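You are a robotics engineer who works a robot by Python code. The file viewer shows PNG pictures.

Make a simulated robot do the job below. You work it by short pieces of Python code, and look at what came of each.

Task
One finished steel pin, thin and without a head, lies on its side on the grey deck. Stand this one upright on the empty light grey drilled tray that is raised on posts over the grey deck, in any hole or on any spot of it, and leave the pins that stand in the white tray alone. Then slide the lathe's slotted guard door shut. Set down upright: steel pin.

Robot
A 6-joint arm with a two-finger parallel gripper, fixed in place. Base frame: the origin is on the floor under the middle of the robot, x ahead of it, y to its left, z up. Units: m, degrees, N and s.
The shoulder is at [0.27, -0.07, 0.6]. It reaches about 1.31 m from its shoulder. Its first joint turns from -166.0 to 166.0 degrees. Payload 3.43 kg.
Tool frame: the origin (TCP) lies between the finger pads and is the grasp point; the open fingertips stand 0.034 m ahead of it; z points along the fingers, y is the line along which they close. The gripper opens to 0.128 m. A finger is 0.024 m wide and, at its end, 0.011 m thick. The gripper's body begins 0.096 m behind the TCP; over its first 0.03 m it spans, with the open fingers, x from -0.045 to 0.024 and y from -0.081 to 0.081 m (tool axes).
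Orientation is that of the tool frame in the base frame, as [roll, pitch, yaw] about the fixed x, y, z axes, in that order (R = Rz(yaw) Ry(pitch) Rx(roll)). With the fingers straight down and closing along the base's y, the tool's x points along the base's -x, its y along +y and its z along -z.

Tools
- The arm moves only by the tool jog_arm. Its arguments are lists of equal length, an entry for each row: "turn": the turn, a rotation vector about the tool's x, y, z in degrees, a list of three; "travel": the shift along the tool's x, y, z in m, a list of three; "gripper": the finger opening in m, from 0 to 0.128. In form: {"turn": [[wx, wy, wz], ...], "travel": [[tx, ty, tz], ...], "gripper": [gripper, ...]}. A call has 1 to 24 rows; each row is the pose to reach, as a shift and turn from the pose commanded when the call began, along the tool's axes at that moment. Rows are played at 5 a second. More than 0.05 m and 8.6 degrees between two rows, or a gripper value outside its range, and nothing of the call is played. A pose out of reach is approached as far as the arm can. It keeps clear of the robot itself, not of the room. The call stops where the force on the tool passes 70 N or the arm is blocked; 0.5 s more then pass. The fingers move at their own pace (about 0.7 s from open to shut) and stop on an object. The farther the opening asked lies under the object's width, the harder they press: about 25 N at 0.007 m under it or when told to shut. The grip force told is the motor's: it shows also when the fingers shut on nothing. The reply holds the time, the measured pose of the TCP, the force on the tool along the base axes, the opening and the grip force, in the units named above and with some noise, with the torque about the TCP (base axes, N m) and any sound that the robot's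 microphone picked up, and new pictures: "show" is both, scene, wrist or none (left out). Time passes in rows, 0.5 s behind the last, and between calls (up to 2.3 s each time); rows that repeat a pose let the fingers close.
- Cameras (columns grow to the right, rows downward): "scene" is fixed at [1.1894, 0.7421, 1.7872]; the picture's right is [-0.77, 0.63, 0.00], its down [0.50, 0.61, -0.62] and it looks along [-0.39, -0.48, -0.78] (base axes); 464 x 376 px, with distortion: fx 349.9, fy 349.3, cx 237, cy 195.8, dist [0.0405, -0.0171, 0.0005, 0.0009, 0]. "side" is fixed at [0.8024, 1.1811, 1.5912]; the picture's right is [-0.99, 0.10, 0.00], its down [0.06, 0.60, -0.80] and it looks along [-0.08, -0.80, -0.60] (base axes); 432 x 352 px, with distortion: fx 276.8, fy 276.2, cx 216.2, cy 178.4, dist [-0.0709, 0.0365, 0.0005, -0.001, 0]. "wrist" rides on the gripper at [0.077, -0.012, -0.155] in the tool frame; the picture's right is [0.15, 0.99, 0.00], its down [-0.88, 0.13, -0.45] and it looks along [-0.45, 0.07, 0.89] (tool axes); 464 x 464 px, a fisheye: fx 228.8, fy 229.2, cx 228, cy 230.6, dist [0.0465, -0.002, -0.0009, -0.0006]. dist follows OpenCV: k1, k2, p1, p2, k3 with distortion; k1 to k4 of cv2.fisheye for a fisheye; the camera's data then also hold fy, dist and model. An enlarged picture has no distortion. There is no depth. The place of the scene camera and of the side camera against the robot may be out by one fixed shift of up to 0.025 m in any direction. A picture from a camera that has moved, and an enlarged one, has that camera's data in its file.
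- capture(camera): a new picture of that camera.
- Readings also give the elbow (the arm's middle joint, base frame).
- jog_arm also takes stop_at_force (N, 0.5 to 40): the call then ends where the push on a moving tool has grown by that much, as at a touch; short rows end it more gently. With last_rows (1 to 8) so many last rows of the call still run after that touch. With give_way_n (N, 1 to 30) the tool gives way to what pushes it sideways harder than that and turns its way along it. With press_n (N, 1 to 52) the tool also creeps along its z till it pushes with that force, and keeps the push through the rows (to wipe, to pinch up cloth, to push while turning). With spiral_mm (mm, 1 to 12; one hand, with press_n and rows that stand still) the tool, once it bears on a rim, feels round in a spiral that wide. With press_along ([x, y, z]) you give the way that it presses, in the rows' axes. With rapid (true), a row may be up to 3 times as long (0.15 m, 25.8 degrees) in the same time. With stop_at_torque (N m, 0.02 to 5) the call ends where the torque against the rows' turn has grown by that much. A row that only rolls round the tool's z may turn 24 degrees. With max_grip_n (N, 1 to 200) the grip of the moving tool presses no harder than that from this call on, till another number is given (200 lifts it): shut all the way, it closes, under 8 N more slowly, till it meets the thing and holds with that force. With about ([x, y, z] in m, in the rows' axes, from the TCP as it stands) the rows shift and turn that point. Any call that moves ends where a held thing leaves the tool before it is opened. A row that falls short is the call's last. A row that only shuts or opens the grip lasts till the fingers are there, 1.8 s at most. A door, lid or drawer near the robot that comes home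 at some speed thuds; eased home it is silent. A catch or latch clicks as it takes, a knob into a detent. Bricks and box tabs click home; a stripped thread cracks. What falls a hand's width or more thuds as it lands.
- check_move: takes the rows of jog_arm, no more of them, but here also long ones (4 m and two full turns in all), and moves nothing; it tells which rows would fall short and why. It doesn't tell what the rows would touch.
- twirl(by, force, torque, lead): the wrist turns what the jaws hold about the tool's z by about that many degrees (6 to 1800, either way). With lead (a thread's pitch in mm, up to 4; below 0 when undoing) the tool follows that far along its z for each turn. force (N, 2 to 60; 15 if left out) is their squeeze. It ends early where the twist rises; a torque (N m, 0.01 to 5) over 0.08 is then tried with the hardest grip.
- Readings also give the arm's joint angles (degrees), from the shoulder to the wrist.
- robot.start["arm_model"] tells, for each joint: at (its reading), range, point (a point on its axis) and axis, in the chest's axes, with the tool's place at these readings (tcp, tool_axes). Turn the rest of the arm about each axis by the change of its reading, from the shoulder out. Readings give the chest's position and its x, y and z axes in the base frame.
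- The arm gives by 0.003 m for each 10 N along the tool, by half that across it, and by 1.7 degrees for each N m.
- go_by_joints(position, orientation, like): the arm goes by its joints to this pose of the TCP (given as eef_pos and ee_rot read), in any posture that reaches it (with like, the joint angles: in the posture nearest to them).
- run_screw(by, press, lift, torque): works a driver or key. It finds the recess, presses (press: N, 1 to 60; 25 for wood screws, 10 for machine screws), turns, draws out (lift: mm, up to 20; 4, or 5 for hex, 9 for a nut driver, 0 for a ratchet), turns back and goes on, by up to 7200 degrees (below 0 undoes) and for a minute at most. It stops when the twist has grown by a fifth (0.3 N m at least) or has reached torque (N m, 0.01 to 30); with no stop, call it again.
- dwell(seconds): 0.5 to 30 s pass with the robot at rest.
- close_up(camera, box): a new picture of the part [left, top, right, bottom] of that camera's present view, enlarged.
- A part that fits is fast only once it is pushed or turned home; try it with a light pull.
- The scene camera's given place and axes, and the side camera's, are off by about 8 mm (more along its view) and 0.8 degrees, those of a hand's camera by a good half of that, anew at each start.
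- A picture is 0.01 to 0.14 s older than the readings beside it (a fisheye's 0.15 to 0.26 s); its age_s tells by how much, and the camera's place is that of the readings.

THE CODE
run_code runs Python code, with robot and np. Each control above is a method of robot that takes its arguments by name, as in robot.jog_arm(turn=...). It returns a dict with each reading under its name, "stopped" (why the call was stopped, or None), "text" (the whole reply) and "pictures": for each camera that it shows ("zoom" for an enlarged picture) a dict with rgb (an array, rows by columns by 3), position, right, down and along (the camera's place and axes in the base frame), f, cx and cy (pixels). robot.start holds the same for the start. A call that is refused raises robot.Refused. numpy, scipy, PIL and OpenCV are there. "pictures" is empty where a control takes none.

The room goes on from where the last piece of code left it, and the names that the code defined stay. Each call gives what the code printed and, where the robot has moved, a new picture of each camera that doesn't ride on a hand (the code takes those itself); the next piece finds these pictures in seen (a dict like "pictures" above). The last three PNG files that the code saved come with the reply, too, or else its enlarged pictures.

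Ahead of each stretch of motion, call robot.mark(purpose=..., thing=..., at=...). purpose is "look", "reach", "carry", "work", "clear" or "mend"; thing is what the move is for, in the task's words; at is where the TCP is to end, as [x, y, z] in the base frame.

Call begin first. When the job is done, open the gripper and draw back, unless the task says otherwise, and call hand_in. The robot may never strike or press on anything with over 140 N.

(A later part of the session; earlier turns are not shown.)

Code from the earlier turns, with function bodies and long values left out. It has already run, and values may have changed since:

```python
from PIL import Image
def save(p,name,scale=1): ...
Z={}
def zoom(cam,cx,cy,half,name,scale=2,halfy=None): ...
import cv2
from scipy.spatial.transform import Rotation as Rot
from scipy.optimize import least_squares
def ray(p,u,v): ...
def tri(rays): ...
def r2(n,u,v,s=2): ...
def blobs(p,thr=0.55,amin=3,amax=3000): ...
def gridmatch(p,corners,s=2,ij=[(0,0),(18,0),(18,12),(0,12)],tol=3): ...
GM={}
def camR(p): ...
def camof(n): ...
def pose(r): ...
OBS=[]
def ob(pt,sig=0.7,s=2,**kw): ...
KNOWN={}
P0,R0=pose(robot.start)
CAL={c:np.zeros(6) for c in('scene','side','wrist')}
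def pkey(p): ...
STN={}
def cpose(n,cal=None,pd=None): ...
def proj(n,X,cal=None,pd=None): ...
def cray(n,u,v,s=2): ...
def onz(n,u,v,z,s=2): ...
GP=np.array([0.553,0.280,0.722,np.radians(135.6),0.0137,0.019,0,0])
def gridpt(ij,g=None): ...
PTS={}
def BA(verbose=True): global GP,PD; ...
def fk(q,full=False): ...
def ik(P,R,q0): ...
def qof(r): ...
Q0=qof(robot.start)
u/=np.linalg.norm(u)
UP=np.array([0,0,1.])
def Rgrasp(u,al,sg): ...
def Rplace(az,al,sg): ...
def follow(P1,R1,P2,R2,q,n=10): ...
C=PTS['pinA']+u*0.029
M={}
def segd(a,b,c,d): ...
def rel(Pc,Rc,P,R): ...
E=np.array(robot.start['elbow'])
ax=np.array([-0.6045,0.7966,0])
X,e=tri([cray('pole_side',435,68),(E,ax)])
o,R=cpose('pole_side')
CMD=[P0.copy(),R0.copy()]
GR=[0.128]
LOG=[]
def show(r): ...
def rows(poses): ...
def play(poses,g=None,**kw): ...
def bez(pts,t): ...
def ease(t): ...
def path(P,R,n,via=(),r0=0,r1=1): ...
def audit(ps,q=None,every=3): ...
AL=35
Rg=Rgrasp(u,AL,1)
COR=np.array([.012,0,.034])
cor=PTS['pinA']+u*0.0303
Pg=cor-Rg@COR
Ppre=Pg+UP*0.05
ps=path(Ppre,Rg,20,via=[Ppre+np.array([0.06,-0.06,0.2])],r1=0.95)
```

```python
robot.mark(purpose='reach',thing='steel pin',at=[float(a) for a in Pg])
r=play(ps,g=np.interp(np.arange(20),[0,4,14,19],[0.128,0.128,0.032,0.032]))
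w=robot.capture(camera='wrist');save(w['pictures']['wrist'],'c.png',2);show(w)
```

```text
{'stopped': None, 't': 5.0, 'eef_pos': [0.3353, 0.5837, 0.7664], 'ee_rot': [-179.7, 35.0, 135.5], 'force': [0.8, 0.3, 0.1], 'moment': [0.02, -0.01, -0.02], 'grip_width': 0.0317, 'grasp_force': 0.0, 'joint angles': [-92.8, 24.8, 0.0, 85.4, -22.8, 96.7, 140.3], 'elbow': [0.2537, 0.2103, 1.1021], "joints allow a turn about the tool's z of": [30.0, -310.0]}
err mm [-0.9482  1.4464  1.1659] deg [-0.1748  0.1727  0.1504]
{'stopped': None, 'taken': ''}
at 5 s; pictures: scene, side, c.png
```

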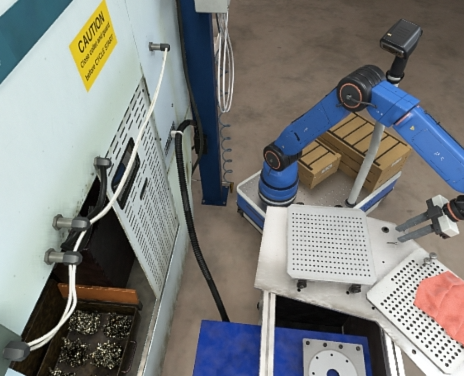

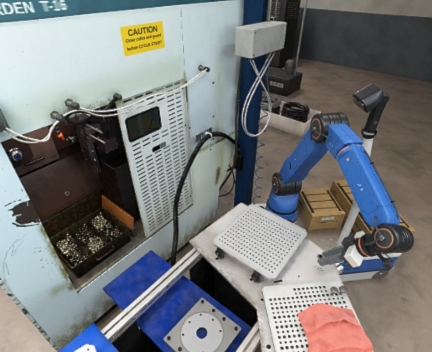

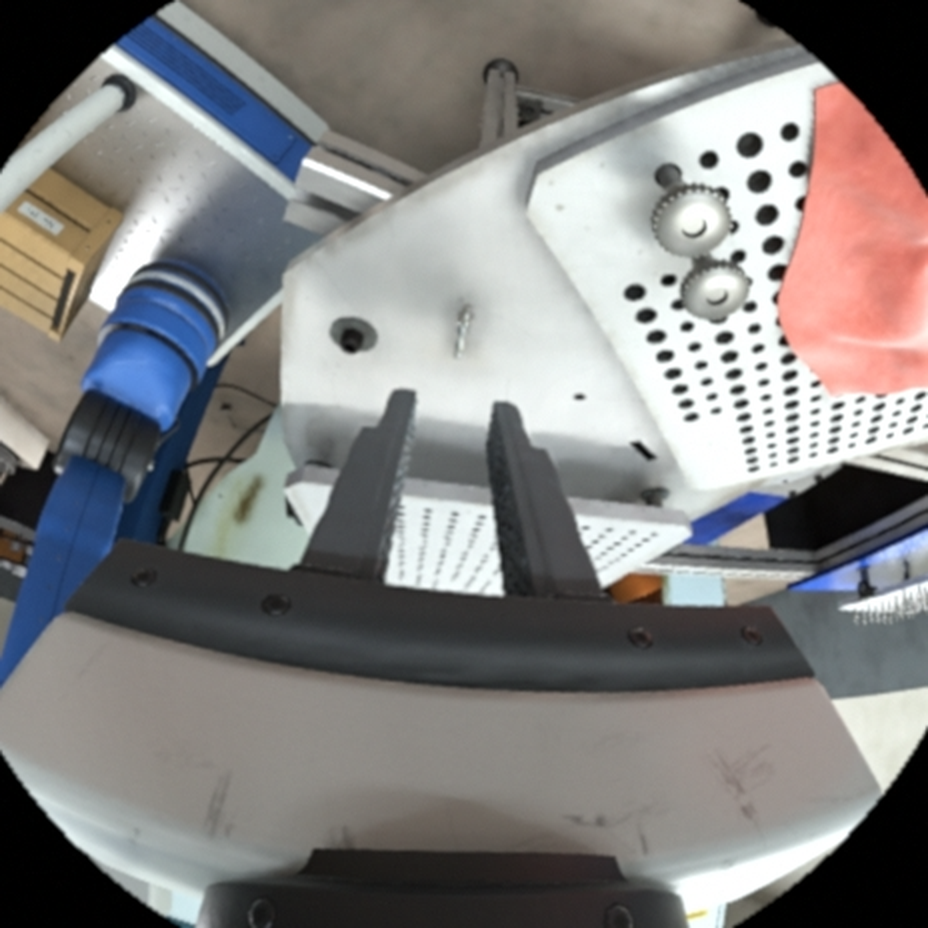

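```python
def zoom(cam,cx,cy,half,name,scale=2,halfy=None,st=None):
    hy=halfy or half
    r=robot.close_up(camera=cam,box=[cx-half,cy-hy,cx+half,cy+hy])
    p=r['pictures']['zoom']; Z[name]=p
    if st is not None: STN[name]=st
    if scale: save(p,name+'.png',scale)
    print(name,r['text'][:10],p['position'],p['along'],p['right'],p['f'],p['cx'],p['cy'])
    return p
zoom('wrist',230,185,72,'s1a_wrist',st=1)
zoom('wrist',231,165,25,'s1b_wrist',st=1)
zoom('wrist',335,150,70,'s1c_wrist',st=1)
for k in('pinA','pinB','bolt','dhole'): print(k,proj('s1a_wrist',PTS[k])*2+.5,proj('s1b_wrist',PTS[k])*2+.5)
```

```text
s1a_wrist 2.88 times [0.2193 0.6829 0.8495] [ 0.6711 -0.5724 -0.4711] [ 0.6102  0.7874 -0.0877] 659.5 224.9 382.1
s1b_wrist 7.57 times [0.2193 0.6829 0.8495] [ 0.6711 -0.5724 -0.4711] [ 0.6102  0.7874 -0.0877] 1730.9 208.1 746.5
s1c_wrist 2.11 times [0.2193 0.6829 0.8495] [ 0.6711 -0.5724 -0.4711] [ 0.6102  0.7874 -0.0877] 482.7 -78.9 473.4
pinA [[451.2734 452.1284]] [[419.2548 673.1358]]
pinB [[477.0683 305.9049]] [[486.955  289.3629]]
bolt [[129.8476 426.2641]] [[-424.3479  605.2533]]
dhole [[809.0821 572.8144]] [[1358.3465  989.884 ]]
at 5 s; pictures: s1a_wrist.png, s1b_wrist.png, s1c_wrist.png
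```

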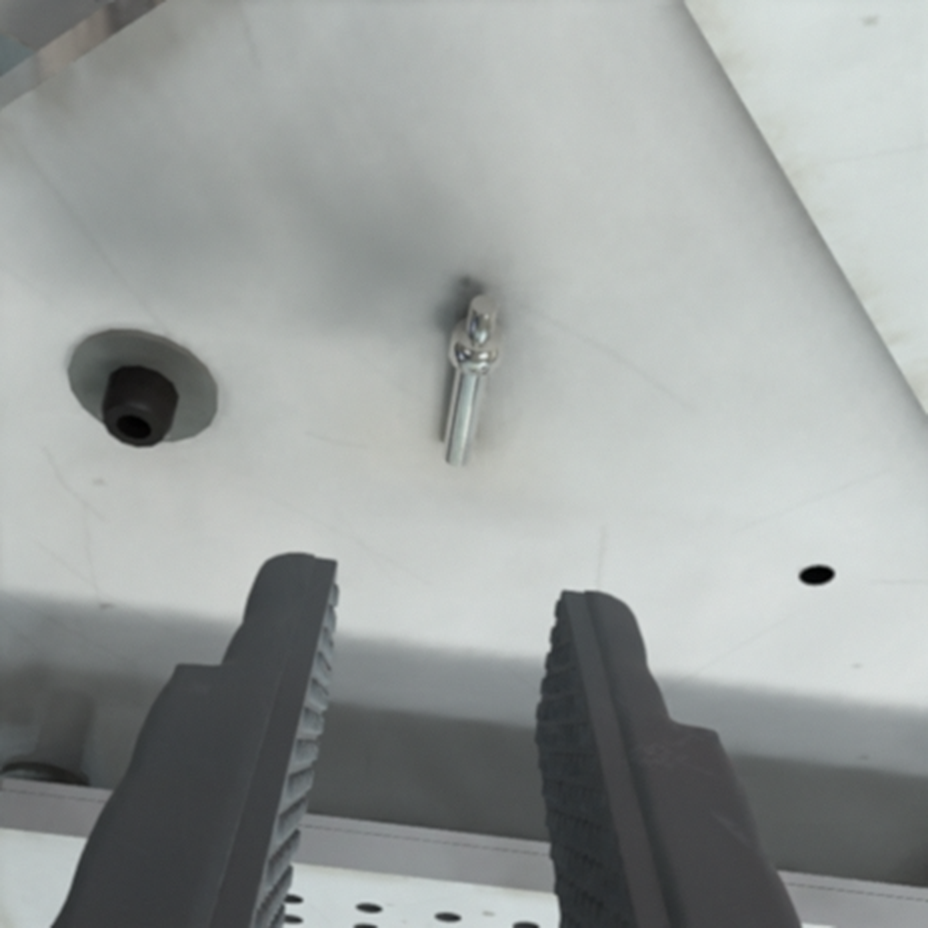

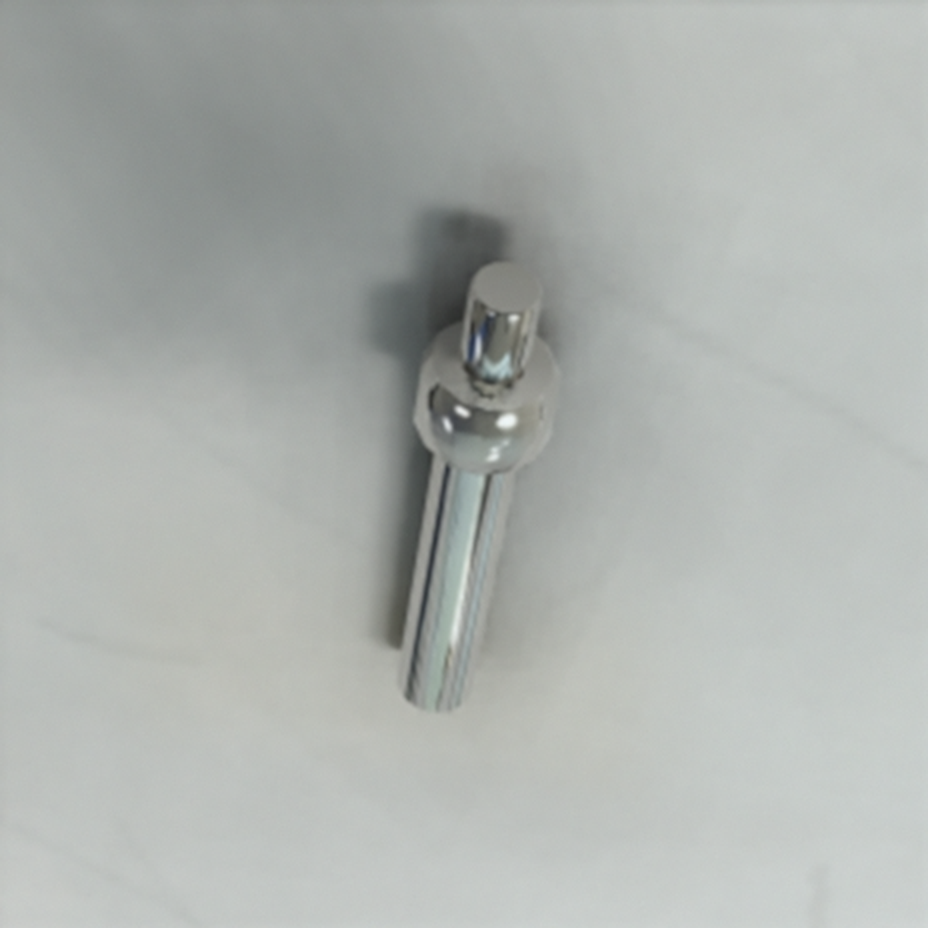

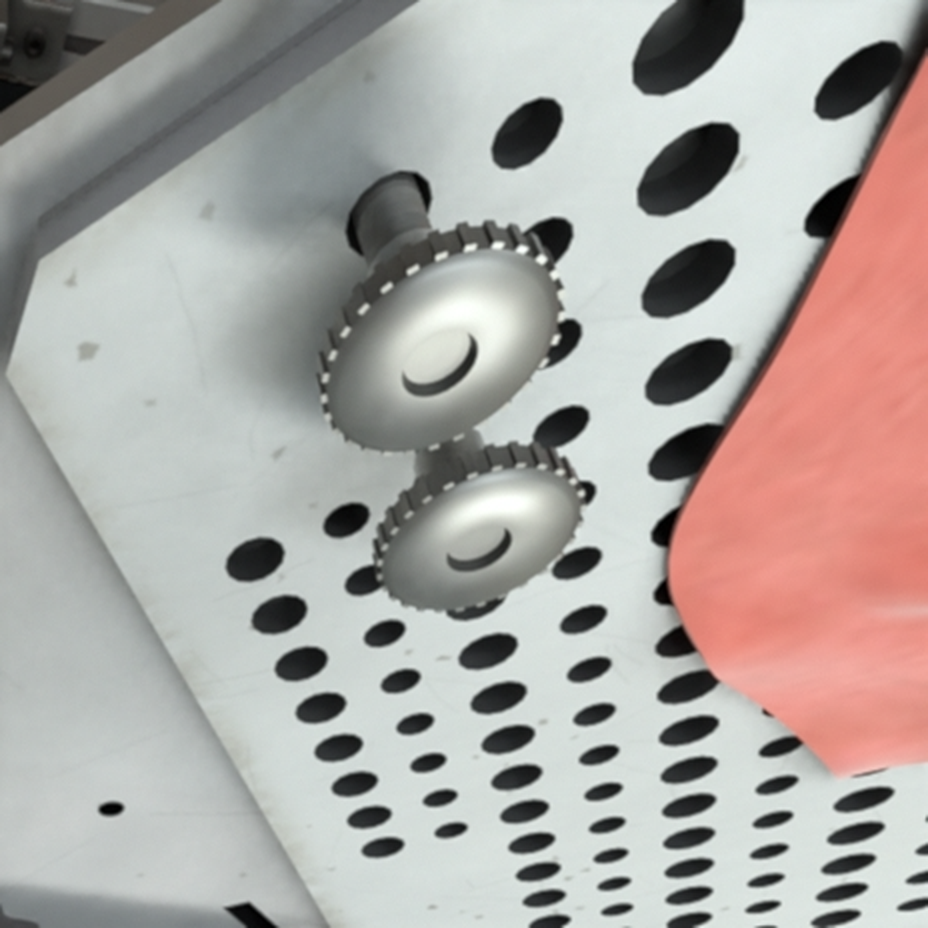

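```python
zoom('scene',400,238,24,'s1_scene',halfy=20)
zoom('side',322,262,20,'s1_side',halfy=16)
zoom('wrist',265,265,82,'s1d_wrist',st=1)
```

```text
s1_scene 9.55 times [1.1894 0.7421 1.7872] [-0.3941 -0.481  -0.7832] [-0.7735  0.6337  0.    ] 3339.9 -1308.2 -209.9
s1_side 10.34 time [0.8024 1.1811 1.5912] [-0.0811 -0.796  -0.5998] [-0.9948  0.1014  0.    ] 2862.0 -897.3 -706.0
s1d_wrist 2.44 times [0.2193 0.6829 0.8495] [ 0.6711 -0.5724 -0.4711] [ 0.6102  0.7874 -0.0877] 558.3 119.8 127.8
at 5 s; pictures: s1_scene.png, s1_side.png, s1d_wrist.png
```

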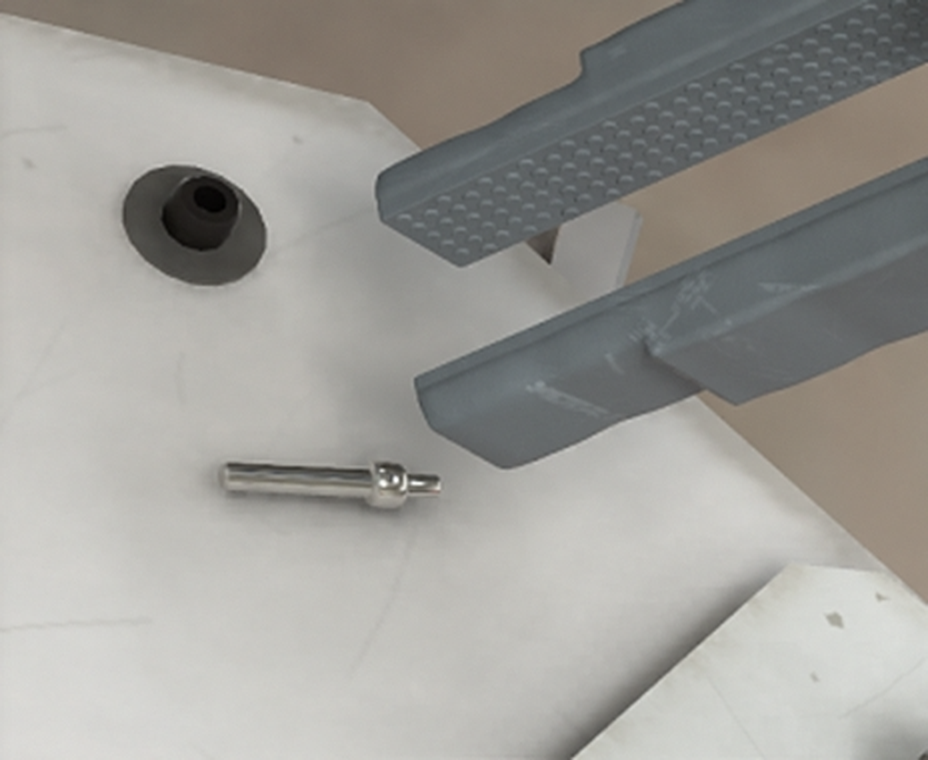

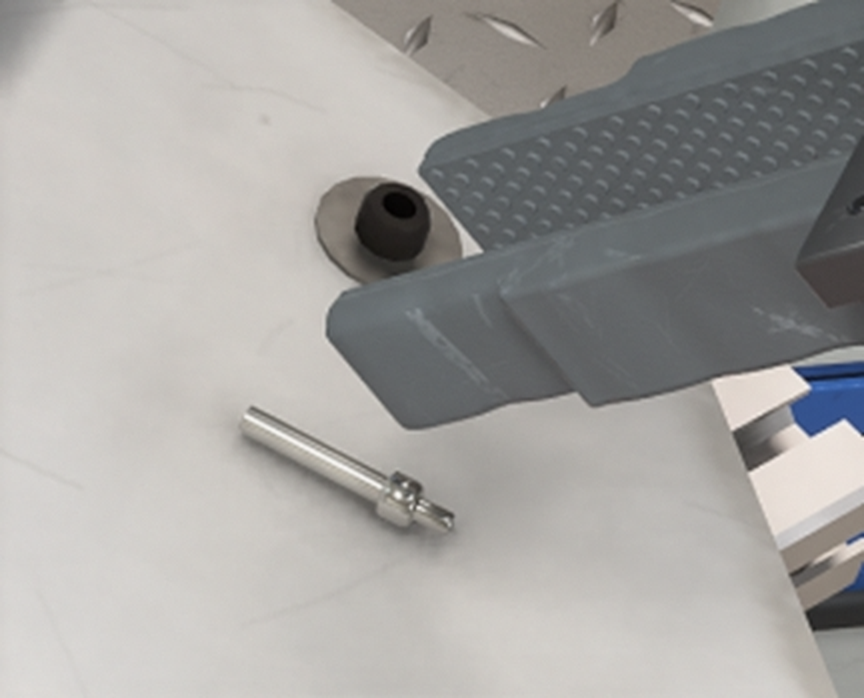

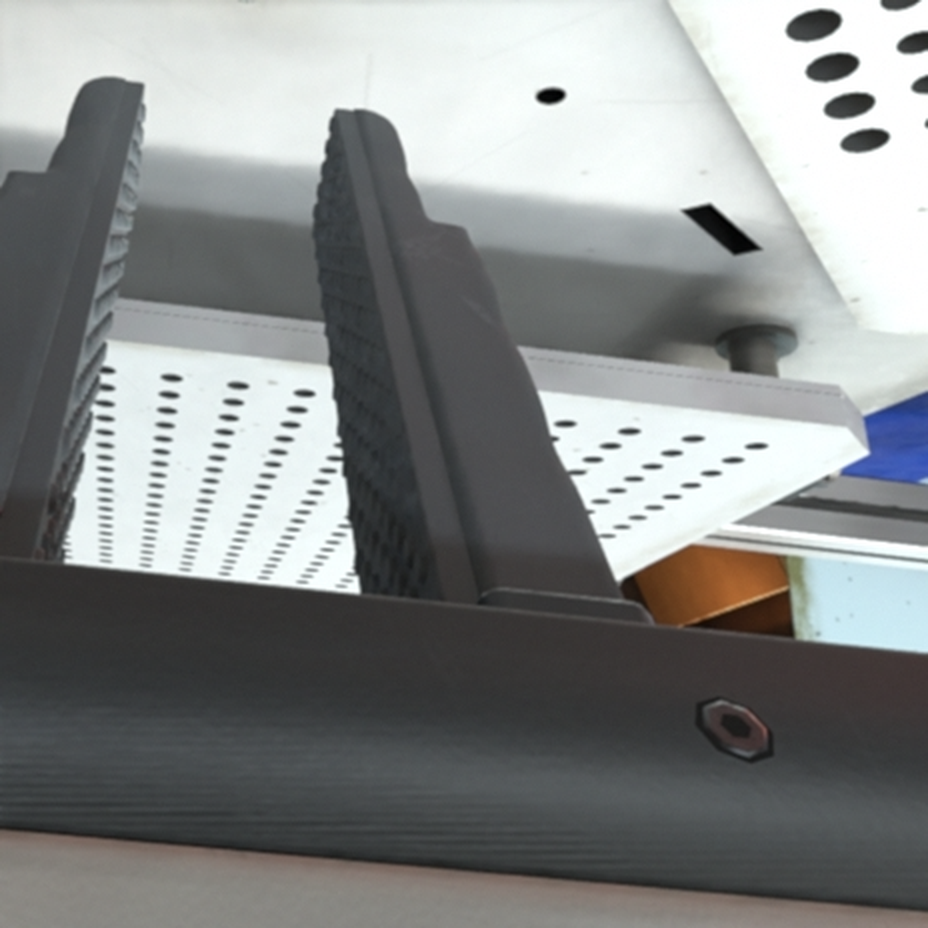

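```python
p=Z['p_wrist'];MP=R0.T@(p['position']-P0);MR=R0.T@camR(p);print(MP,MR)
P1m,R1m=pose(LOG[-1]);p=Z['s1a_wrist'];print(R1m.T@(p['position']-P1m),R1m.T@camR(p))
def tcpof(n):
    p=Z[n];R=camR(p)@MR.T;return p['position']-R@MP,R
P1,R1=tcpof('s1a_wrist');print(P1,P1m,CMD[0],Rot.from_matrix(R1).as_euler('xyz',degrees=True),Rot.from_matrix(CMD[1]).as_euler('xyz',degrees=True))
ob('pinB',1.0,s1b_wrist=(507,286));ob('pinA',3,s1b_wrist=(436,686))
ob('bolt',s1a_wrist=(134,427),s1_scene=(209,198),s1_side=(398,205))
ob('dhole',s1a_wrist=(816.5,574.5),s1c_wrist=(111,808),s1d_wrist=(550.5,95.5))
ob('whole',w_scene=(254,550),w_side=(186,302),s1c_wrist=(255,559),p_wrist=(627,687))
ob('whole2',w_scene=(195,604),w_side=(106,307),s1c_wrist=(279,614),p_wrist=(594,748))
ob('spot1',1,w_scene=(399,333),w_side=(433,241),s1c_wrist=(88,351),p_wrist=(719,459))
ob('head1',1.2,w_scene=(567,537),w_side=(380,350),s1c_wrist=(479,548),p_wrist=(878,608))
ob('head2',1.2,w_scene=(684,427),w_side=(546,340),s1c_wrist=(440,362))
for nm,t in dict(f1a=(.012,-.0159,.034),f1b=(-.012,-.0159,.034),f1c=(.012,.0159,.034),f1d=(-.012,.0159,.034)).items(): KNOWN[nm]=P1+R1@np.array(t)
ob('f1a',1.5,s1a_wrist=(337,560),s1_scene=(462,268));ob('f1c',1.5,s1a_wrist=(562,590))
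ob('f1b',1.5,s1_scene=(381,221),s1_side=(417,171));ob('f1d',1.5,s1_scene=(413,378))
def gridauto(n,tol=2.5,thr=0.6,amin=3,mask=None):
    B=blobs(Z[n],thr=thr,amin=amin);G=np.array([(i,j) for i in range(19) for j in range(13)],float)
    if mask is not None: G=G[mask(G)]
    P=proj(n,gridpt(G));res=[]
    for g,q in zip(G,P):
        d=np.linalg.norm(B[:,:2]-q,axis=1);k=d.argmin()
        if d[k]<tol: res.append((*g,*B[k]))
    return np.array(res)
BA(False)
GM['s1d_wrist']=gridauto('s1d_wrist',tol=1.5,mask=lambda G:G[:,0]>=14);print(len(GM['s1d_wrist']))
BA()
```

```text
[ 0.0775 -0.0117 -0.155 ] [[ 0.1471 -0.8812 -0.4493]
 [ 0.9891  0.131   0.0671]
 [-0.0003 -0.4543  0.8908]]
[ 0.0771 -0.0114 -0.1554] [[ 0.1459 -0.8807 -0.4506]
 [ 0.9893  0.1297  0.0667]
 [-0.0003 -0.4555  0.8902]]
[0.3357 0.5837 0.7671] [0.3353 0.5837 0.7664] [0.3362 0.5823 0.7652] [-179.7652   35.0746  135.4113] [180.      35.     135.1775]
25
cost 52.53146887078464
scene [-0.0145 -0.0166  0.0151] [-0.5102 -0.1295  0.0843]
side [-0.0051 -0.0131  0.0155] [-0.0984 -0.1066 -0.1253]
wrist [0.0028 0.0008 0.0046] [-0.1516 -0.3748  0.6648]
grid [0.5635 0.2741 0.7343 2.3632 0.0134 0.0185 0.0019 0.0011] 135.39947304696128 [13.3609 18.454 ] sd [0.0003 0.0003 0.0003]
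{0: array([ 0.0001, -0.0001,  0.0001,  0.0014, -0.0006,  0.0003]), 1: array([ 0.0001,  0.0001, -0.0001, -0.0001,  0.0009, -0.0013])}
bolt [0.321  0.5179 0.6901] [0.0003 0.0003 0.0004]
dcorner [0.2695 0.5225 0.6794] [0.0005 0.0004 0.0006]
deckc2 [0.5823 0.1617 0.6811] [0.0007 0.0008 0.0013]
dhole [0.436  0.5935 0.6801] [0.0003 0.0003 0.0004]
doorBL [1.0936 0.0924 0.3959] [0.0012 0.0027 0.004 ]
dscrew [ 0.8362 -0.1609  0.953 ] [0.0007 0.001  0.0009]
dscrewL [ 0.8356 -0.1604  0.469 ] [0.0011 0.0019 0.0022]
dscrewM [ 0.8364 -0.1607  0.6788] [0.001  0.0015 0.0019]
dscrewT [ 0.836  -0.1625  1.1467] [0.001  0.0023 0.0016]
frameBR [ 0.8235 -0.1638  0.3872] [0.0014 0.0029 0.0035]
head1 [0.3487 0.687  0.7261] [0.0004 0.0003 0.0004]
head2 [0.3171 0.6879 0.726 ] [0.0004 0.0003 0.0005]
hhL [0.9988 0.0045 0.9098] [0.0017 0.0054 0.0049]
hhR [ 0.9356 -0.0688  0.9017] [0.0019 0.0061 0.0052]
pinA [0.3647 0.5556 0.6828] [0.0004 0.0004 0.0005]
pinB [0.3368 0.5833 0.6857] [0.0003 0.0003 0.0004]
pscrew [ 0.8136 -0.1718  0.9302] [0.0007 0.001  0.0009]
spot1 [0.3102 0.6473 0.6923] [0.0004 0.0003 0.0004]
whole [0.3635 0.6552 0.6922] [0.0003 0.0003 0.0004]
whole2 [0.3792 0.6548 0.6922] [0.0003 0.0003 0.0004]
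[('s1a_wrist', 'f1a', array([3.1, 1.4])), ('s1_scene', 'f1d', array([ 0.8, -2.4]))]
t_scene [0.0361 0.0333]
t_side [0.0358 0.0358]
t_wrist [0.0238 0.0236]
s1d_wrist [0.2536 0.1496]
at 5 s; pictures: none, as the robot has not moved
```

```python
def rect(n,A,B,k=20,s0=-5,s1=45,hw=7):
    o,R=cpose(n);a=(B-A)/np.linalg.norm(B-A);b=np.cross(a,(A+B)/2-o);b/=np.linalg.norm(b)
    S,W=np.meshgrid(np.arange(s0*k,s1*k)/k/1000,np.arange(-hw*k,hw*k)/k/1000)
    X=A+S[...,None]*a+W[...,None]*b;q=proj(n,X.reshape(-1,3)).reshape(*S.shape,2).astype(np.float32)
    im=cv2.remap(np.asarray(Z[n]['rgb']).astype(np.uint8),q[...,0],q[...,1],cv2.INTER_CUBIC)
    for s in range(s0,s1): cv2.line(im,((s-s0)*k,0),((s-s0)*k,30 if s%5==0 else 12),(255,0,0),1)
    for w in range(-hw,hw): cv2.line(im,(0,(w+hw)*k),(30 if w==0 else 12,(w+hw)*k),(255,0,0),1)
    return im
A,B=PTS['pinA'],PTS['pinB']
Image.fromarray(np.vstack([rect(n,A,B) for n in('s1_scene','s1_side','p2_wrist','s1b_wrist')])).save('a.png')
```

```text
at 5 s; pictures: a.png
```

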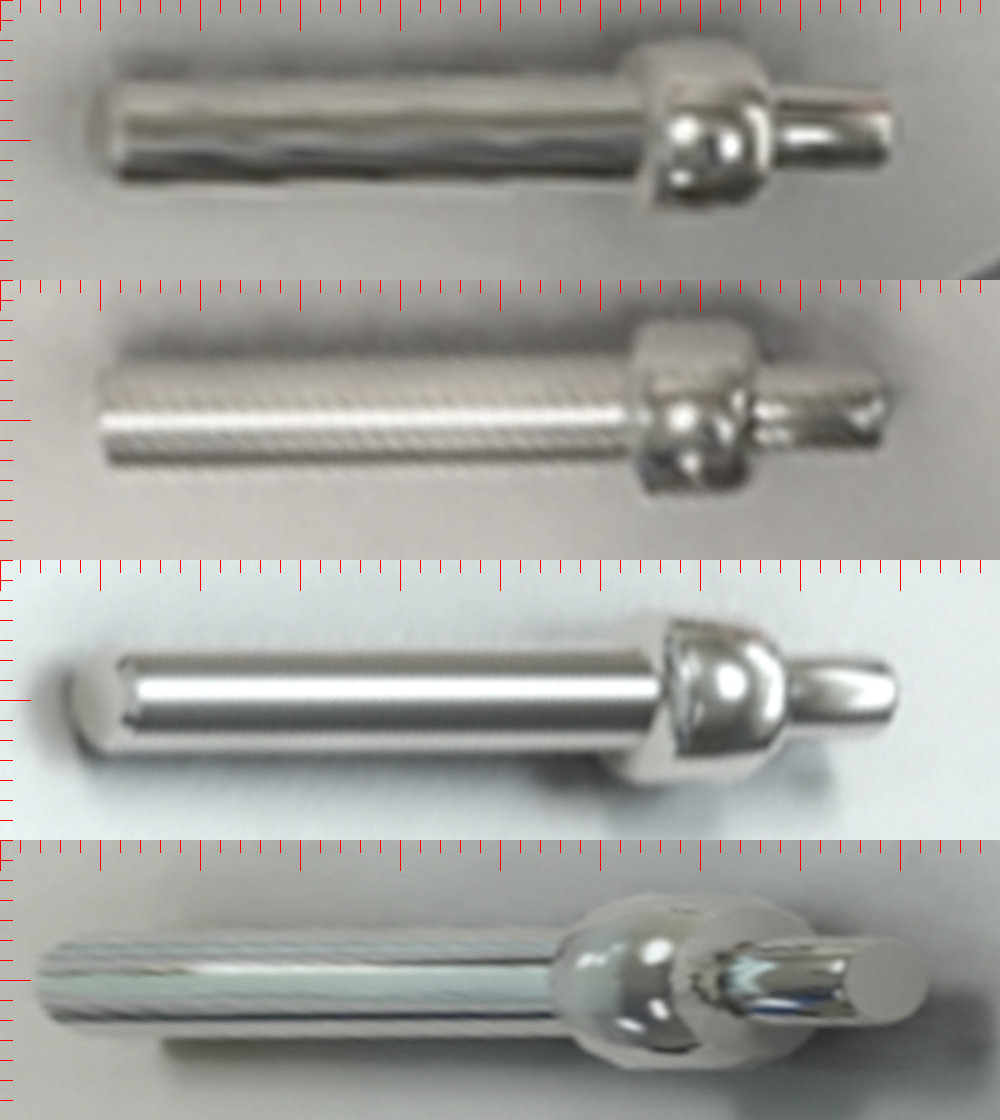

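```python
u=B-A;u[2]=0;u/=np.linalg.norm(u);ZD=0.680
cor=A+u*0.0313;cor[2]=ZD+0.0009
Pg=cor-R1@COR
off=P1-CMD[0]
robot.mark(purpose='reach',thing='steel pin',at=[float(a) for a in Pg])
r=play(path(Pg+UP*0.004-off,CMD[1],7),g=np.linspace(0.03,0.022,7))
zoom('wrist',228,205,28,'s2_wrist',st=2)
zoom('scene',393,243,16,'s2_scene',halfy=13)
zoom('side',318,266,14,'s2_side',halfy=11)
P2,R2=tcpof('s2_wrist');print(P2,P2-Pg,P2+R2@COR,cor)
def over(n,pts,s=2,name=None):
    im=np.array(Image.fromarray(np.asarray(Z[n]['rgb']).astype(np.uint8)).resize((Z[n]['rgb'].shape[1]*s,Z[n]['rgb'].shape[0]*s),Image.LANCZOS))
    for q in (proj(n,np.array(pts))+.5)*s-.5:
        if np.abs(q).max()<5000: cv2.drawMarker(im,(int(round(q[0])),int(round(q[1]))),(255,0,0),cv2.MARKER_CROSS,9,1)
    Image.fromarray(im).save(name or n+'.png')
def corners(P,R,g): return [P+R@np.array([a*.012,b*g/2,.034]) for a in(1,-1) for b in(-1,1)]
for n in('s2_wrist','s2_scene','s2_side'): over(n,[A,B]+corners(P2,R2,r['grip_width']))
```

```text
{'stopped': None, 't': 6.8, 'eef_pos': [0.3362, 0.5835, 0.7192], 'ee_rot': [-179.8, 35.2, 135.2], 'force': [-0.3, 0.9, 0.1], 'moment': [0.02, 0.0, 0.02], 'grip_width': 0.0227, 'grasp_force': 0.1, 'joint angles': [-92.9, 26.4, 0.0, 88.8, -22.9, 92.2, 142.4], 'elbow': [0.2529, 0.2254, 1.0938], "joints allow a turn about the tool's z of": [30.0, -310.0]}
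err mm [-0.0154  0.3462  1.4765] deg [-0.257  -0.0266 -0.0925]
s2_wrist 7.57 times [0.2188 0.6833 0.8003] [ 0.6712 -0.574  -0.469 ] [ 0.6125  0.7859 -0.0854] 1730.9 231.8 429.2
s2_scene 14.67 time [1.1894 0.7421 1.7872] [-0.3941 -0.481  -0.7832] [-0.7735  0.6337  0.    ] 5131.8 -2034.9 -497.4
s2_side 14.75 time [0.8024 1.1811 1.5912] [-0.0811 -0.796  -0.5998] [-0.9948  0.1014  0.    ] 4082.6 -1311.0 -1140.7
[0.3352 0.5838 0.7183] [-0.0005 -0.0008  0.0027] [0.3422 0.5769 0.6836] [0.3425 0.5777 0.6809]
at 7 s; pictures: scene, side, s2_wrist.png, s2_scene.png, s2_side.png
```

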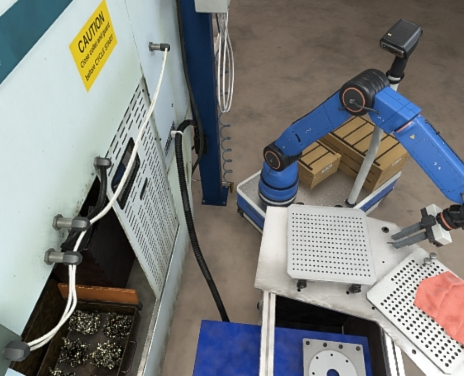

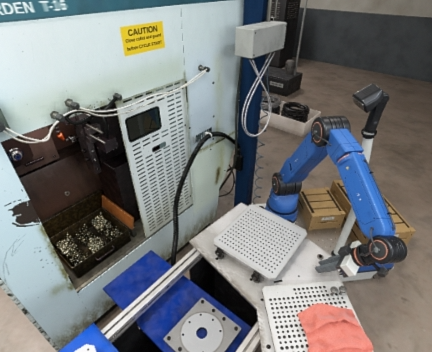

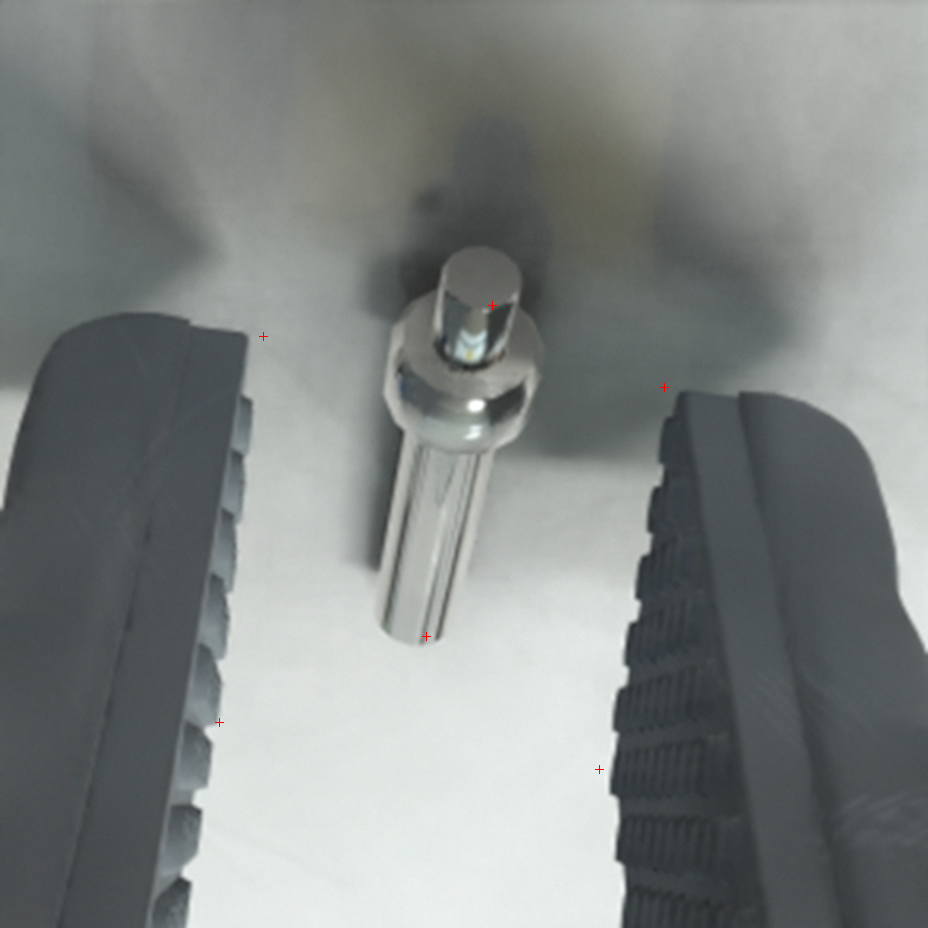

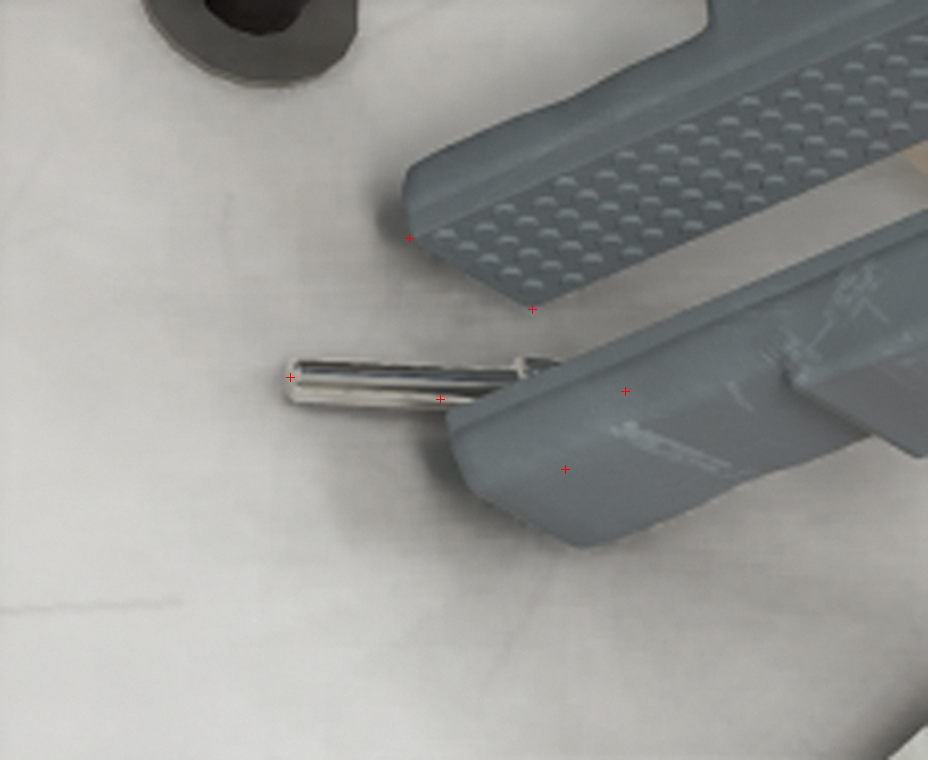

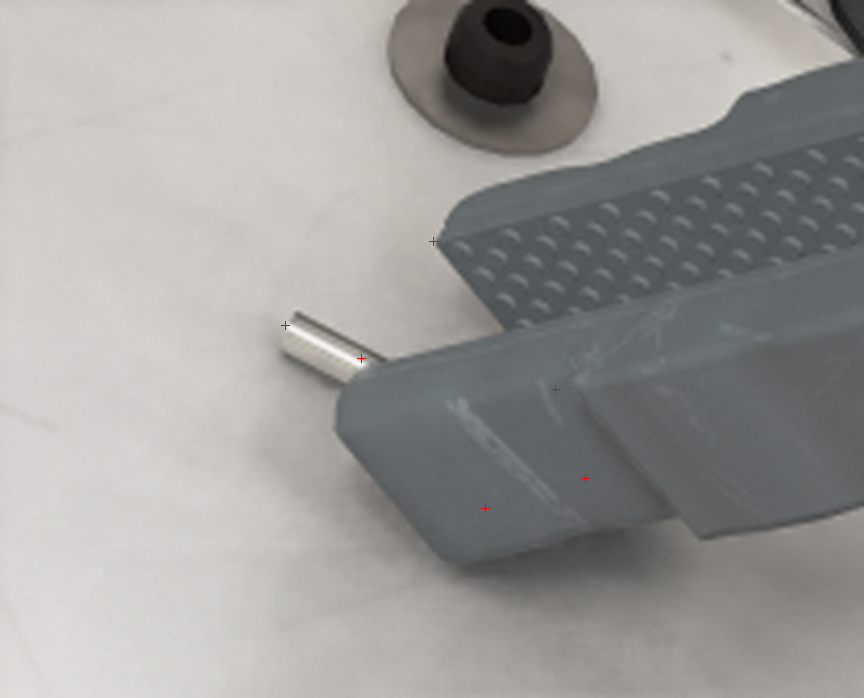

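```python
zoom('wrist',228,215,88,'s2a_wrist',st=2)
zoom('wrist',350,215,75,'s2c_wrist',st=2)
```

```text
s2a_wrist 2.36 times [0.2188 0.6833 0.8003] [ 0.6712 -0.574  -0.469 ] [ 0.6125  0.7859 -0.0854] 540.9 231.8 276.1
s2c_wrist 2.09 times [0.2188 0.6833 0.8003] [ 0.6712 -0.574  -0.469 ] [ 0.6125  0.7859 -0.0854] 478.4 -99.9 279.4
at 7 s; pictures: s2a_wrist.png, s2c_wrist.png
```

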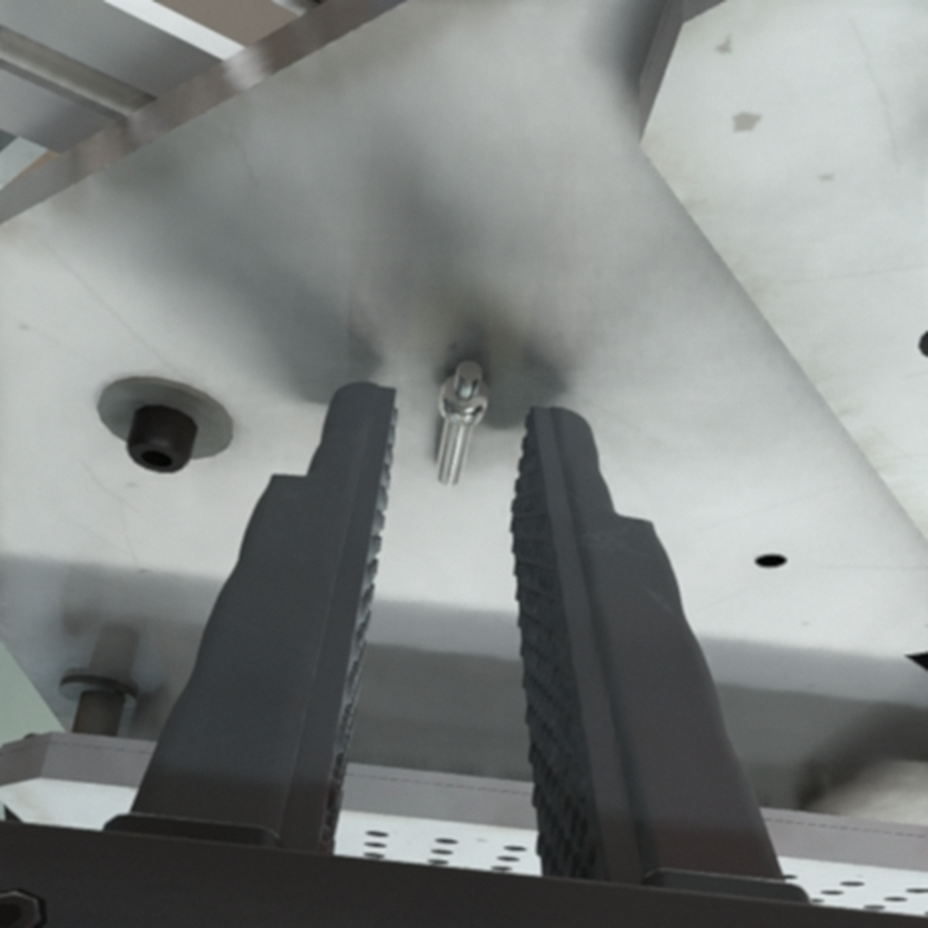

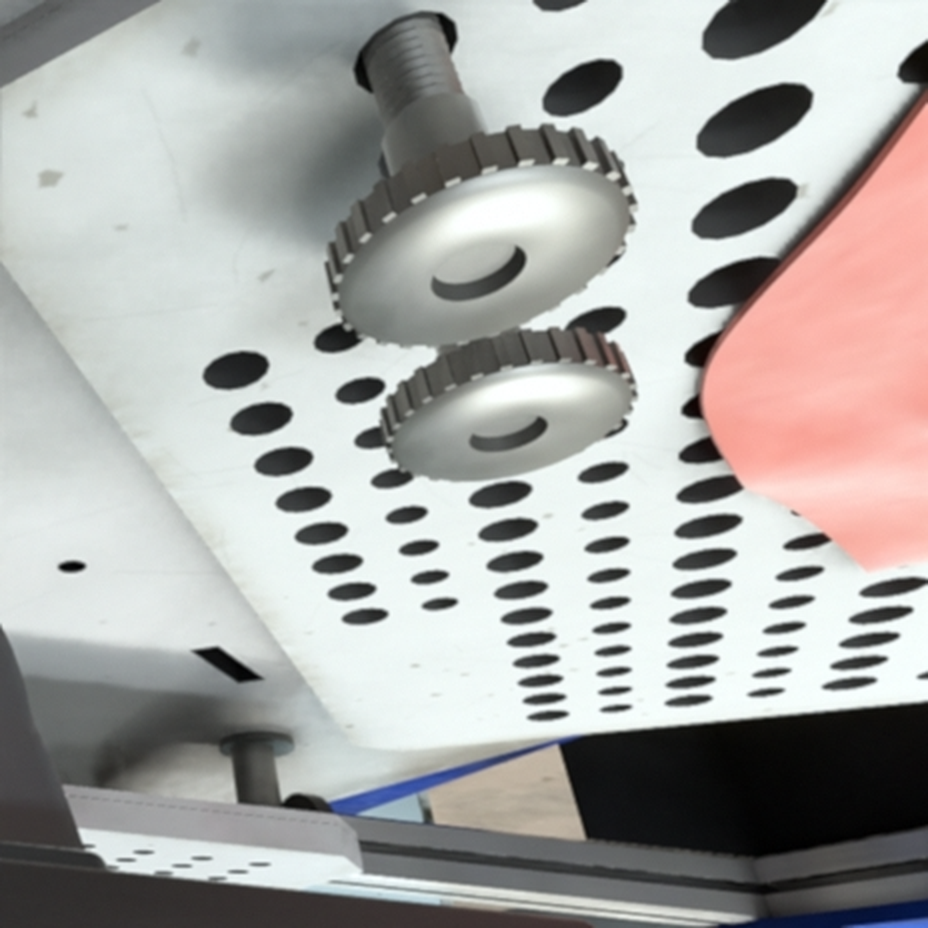

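```python
ob('pinB',1.0,s2_wrist=(481,277));ob('pinA',3,s2_wrist=(416,612))
ob('bolt',s2a_wrist=(156,459),s2_side=(507,25));ob('dhole',s2a_wrist=(770.5,560.5),s2c_wrist=(71.5,566))
ob('spot1',1,s2a_wrist=(746,121),s2c_wrist=(50,178));ob('whole',s2c_wrist=(236,370));ob('whole2',s2c_wrist=(261,418))
ob('head1',1.2,s2c_wrist=(507,432));ob('head2',1.2,s2c_wrist=(478,270))
ob('whole8',s1c_wrist=(383,847),s2c_wrist=(365,616),t_wrist=(735,524))
ob('f2a',1.5,s2_wrist=(249,333),s2_scene=(533,308));ob('f2c',1.5,s2_wrist=(679,390))
ob('f2b',1.5,s2_scene=(410,237),s2_side=(436,242));ob('f2d',2,s2_scene=(444,408))
ST={0:dict(pri=[(P0,R0),tcpof('p_wrist')],g=0.128),1:dict(pri=[(P1m,R1m),(P1,R1)],g=0.032),2:dict(pri=[pose(LOG[-1]),(P2,R2)],g=0.0227)}
for s_ in ST.values(): s_['d']=np.zeros(7)
FG=np.array([0.012,0.0008,0.034])
STATE=dict(cal=CAL,st={k:v['d'] for k,v in ST.items()},fg=FG)
def spose(k,S=None):
    S=S or STATE;d=S['st'].get(k,np.zeros(7));P,R=ST[k]['pri'][0];return P+d[:3],Rot.from_rotvec(d[3:6]).as_matrix()@R
def cpose(n,S=None,pd=None):
    S=S or STATE;p=Z[n];c=camof(n);d=S['cal'][c]
    if c=='wrist': P,R=spose(STN.get(n,0),S);o=P+R@MP;R=R@MR
    else: R=camR(p);o=np.array(p['position'],float)
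    return o+R@d[:3],R@Rot.from_rotvec(d[3:]).as_matrix()
import re
def isf(k): return re.fullmatch(r'f\d+[abcd]',k)
def fpt(k,S):
    s=int(k[1:-1]);a,b=dict(a=(1,-1),b=(-1,-1),c=(1,1),d=(-1,1))[k[-1]];P,R=spose(s,S);fg=S['fg']
    return P+R@np.array([a*fg[0],b*((ST[s]['g']+S['st'][s][6])/2+fg[1]),fg[2]])
def BA(verbose=True,only=None):
    global GP
    names=sorted({o[1] for o in OBS if not isf(o[1])})
    for k in names:
        if k not in PTS: PTS[k]=tri([cray(o[0],o[2],o[3],1) for o in OBS if o[1]==k])[0]
    st=sorted(ST);n0=29;n1=n0+7*len(st)
    x0=np.r_[CAL['scene'],CAL['side'],CAL['wrist'],GP,STATE['fg'],np.ravel([STATE['st'].get(s,np.zeros(7)) for s in st]),np.ravel([PTS[k] for k in names])]
    def un(x):
        S=dict(cal=dict(scene=x[:6],side=x[6:12],wrist=x[12:18]),fg=x[26:29],st={s:x[n0+7*i:n0+7*i+7] for i,s in enumerate(st)})
        return S,x[18:26],dict(zip(names,x[n1:].reshape(-1,3)))
    byn={}
    for i,o in enumerate(OBS): byn.setdefault(o[0],[]).append(i)
    UV=np.array([o[2:4] for o in OBS]);SG=np.array([o[4] for o in OBS])[:,None]
    def f(x):
        S,g,pts=un(x);X=np.array([fpt(o[1],S) if isf(o[1]) else pts[o[1]] for o in OBS]);E=np.zeros((len(OBS),2))
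        for n,I in byn.items(): E[I]=proj(n,X[I],S)
        r=[((E-UV)/SG).ravel()]
        for n,m in GM.items(): r.append(((proj(n,gridpt(m[:,:2],g),S)-m[:,2:4])/0.25).ravel())
        cal=S['cal']
        for c in('scene','side'): r+=[cal[c][:3]/0.015,cal[c][3:]/0.012]
        r+=[cal['wrist'][:3]/0.004,cal['wrist'][3:]/0.007,g[6:8]/0.0005,(S['fg']-[.012,.0008,.034])/[.0004,.0005,.0004]]
        for s in st:
            P,R=spose(s,S);r.append(S['st'][s][6:]/0.0004)
            for p,q in ST[s]['pri']: r+=[(P-p)/0.0006,Rot.from_matrix(R@q.T).as_rotvec()/0.002]
        return np.concatenate(r)
    sol=least_squares(f,x0,x_scale=0.001,loss='soft_l1',f_scale=2)
    S,GP,pts=un(sol.x);CAL.update(S['cal']);STATE.update(S);STATE['cal']=CAL;PTS.update(pts)
    sd=np.sqrt(np.diag(np.linalg.inv(sol.jac.T@sol.jac)))
    if verbose:
        print('cost',sol.cost,'fg',S['fg']*1000)
        for c in CAL: print(c,CAL[c][:3],np.degrees(CAL[c][3:]))
        print('grid',GP,np.degrees(GP[3]),GP[4:6]*1000,'sd',sd[18:21])
        for s in st: P,R=spose(s);print('st',s,P,Rot.from_matrix(R).as_euler('xyz',degrees=True),S['st'][s]*1000)
        for i,k in enumerate(names):
            if only is None or k in only: print(k,PTS[k],sd[n1+3*i:][:3])
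        r=sol.fun[:2*len(OBS)].reshape(-1,2)
        print([(o[0],o[1],np.round(e*o[4],1)) for o,e in zip(OBS,r) if np.abs(e).max()>1.5])
        for n,m in GM.items(): print(n,(proj(n,gridpt(m[:,:2]))-m[:,2:4]).std(0))
BA(only=['pinA','pinB','dhole','dcorner','deckc2','whole','whole8'])
A,B=PTS['pinA'],PTS['pinB'];P2,R2=spose(2)
c2=P2+R2@(STATE['fg']*[1,0,1]);v=np.cross(UP,u)
print('corner s,lat,h',(c2-A)@u*1000,(c2-(A+.76*(B-A)))@v*1000,(c2[2]-PTS['dhole'][2])*1000,'cmd off',(P2-CMD[0])*1000)
```

```text
cost 51.70831063441873 fg [11.8088  0.7856 33.9447]
scene [-0.0126 -0.0155  0.0128] [-0.4279 -0.2408  0.0972]
side [-0.004  -0.0114  0.0136] [ 0.0214 -0.1698 -0.1321]
wrist [0.0029 0.0008 0.0035] [-0.2362 -0.4172  0.5904]
grid [0.5635 0.2735 0.7347 2.3642 0.0134 0.0185 0.0001 0.    ] 135.45633495789127 [13.3782 18.4812] sd [0.0004 0.0004 0.0005]
st 0 [0.6251 0.1983 1.0805] [ 179.969     0.0966 -179.9801] [ 0.1001  0.1691  0.2858  0.5416  0.0596  0.3485 -0.1662]
st 1 [0.3355 0.5832 0.7661] [-179.6915   35.0251  135.3841] [ 0.203  -0.5484 -0.3109 -0.3942 -0.2265 -2.1084  0.0935]
st 2 [0.3356 0.584  0.7191] [-179.8957   35.223   135.189 ] [-0.5971  0.5295 -0.1284  0.6861 -1.2463  0.7707  0.0655]
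dcorner [0.269  0.5219 0.6791] [0.0005 0.0005 0.0007]
deckc2 [0.5825 0.1609 0.6817] [0.0007 0.0008 0.0014]
dhole [0.4355 0.5932 0.6797] [0.0004 0.0004 0.0005]
pinA [0.3643 0.5552 0.6824] [0.0004 0.0004 0.0005]
pinB [0.3364 0.583  0.6852] [0.0004 0.0004 0.0005]
whole [0.3629 0.6549 0.6917] [0.0004 0.0004 0.0005]
whole8 [0.4735 0.6519 0.6916] [0.0007 0.0005 0.0006]
[]
t_scene [0.0361 0.0334]
t_side [0.036  0.0359]
t_wrist [0.0241 0.0235]
s1d_wrist [0.2559 0.1421]
corner s,lat,h 30.742075274908704 -0.11173279365136615 4.843635096602017 cmd off [-0.6125  0.8757  1.3481]
at 7 s; pictures: none, as the robot has not moved
```

```python
Pt=CMD[0]-UP*0.0040+u*0.0005
ps=path(Pt,CMD[1],3)+[(Pt,CMD[1])]*2
r=play(ps,g=[0.022]*3+[0,0],max_grip_n=10)
zoom('wrist',228,205,28,'s3_wrist',st=3)
zoom('scene',393,243,16,'s3_scene',halfy=13)
zoom('side',318,266,14,'s3_side',halfy=11)
ST[3]=dict(pri=[pose(r),tcpof('s3_wrist')],g=r['grip_width'])
for n in('s3_wrist','s3_scene','s3_side'): over(n,[A,B]+corners(*spose(3),r['grip_width']+.0016))
```

```text
{'stopped': None, 't': 8.9, 'eef_pos': [0.3348, 0.5832, 0.7153], 'ee_rot': [-179.9, 35.1, 135.3], 'force': [0.7, -0.1, -0.6], 'mean force': [0.14, 0.06, 0.33], 'moment': [-0.02, 0.01, 0.04], 'grip_width': 0.0075, 'grasp_force': 16.6, 'joint angles': [-92.9, 26.4, 0.0, 89.1, -22.8, 91.8, 142.6], 'elbow': [0.2529, 0.2254, 1.0938], "joints allow a turn about the tool's z of": [30.0, -310.0]}
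err mm [-1.0603 -0.3058  1.5765] deg [-0.1285 -0.0134  0.0651]
s3_wrist 7.57 times [0.2187 0.6824 0.7977] [ 0.6706 -0.5747 -0.4693] [ 0.613   0.7854 -0.0857] 1730.9 231.8 429.2
s3_scene 14.67 time [1.1894 0.7421 1.7872] [-0.3941 -0.481  -0.7832] [-0.7735  0.6337  0.    ] 5131.8 -2034.9 -497.4
s3_side 14.75 time [0.8024 1.1811 1.5912] [-0.0811 -0.796  -0.5998] [-0.9948  0.1014  0.    ] 4082.6 -1311.0 -1140.7
at 9 s; pictures: scene, side, s3_wrist.png, s3_scene.png, s3_side.png
```

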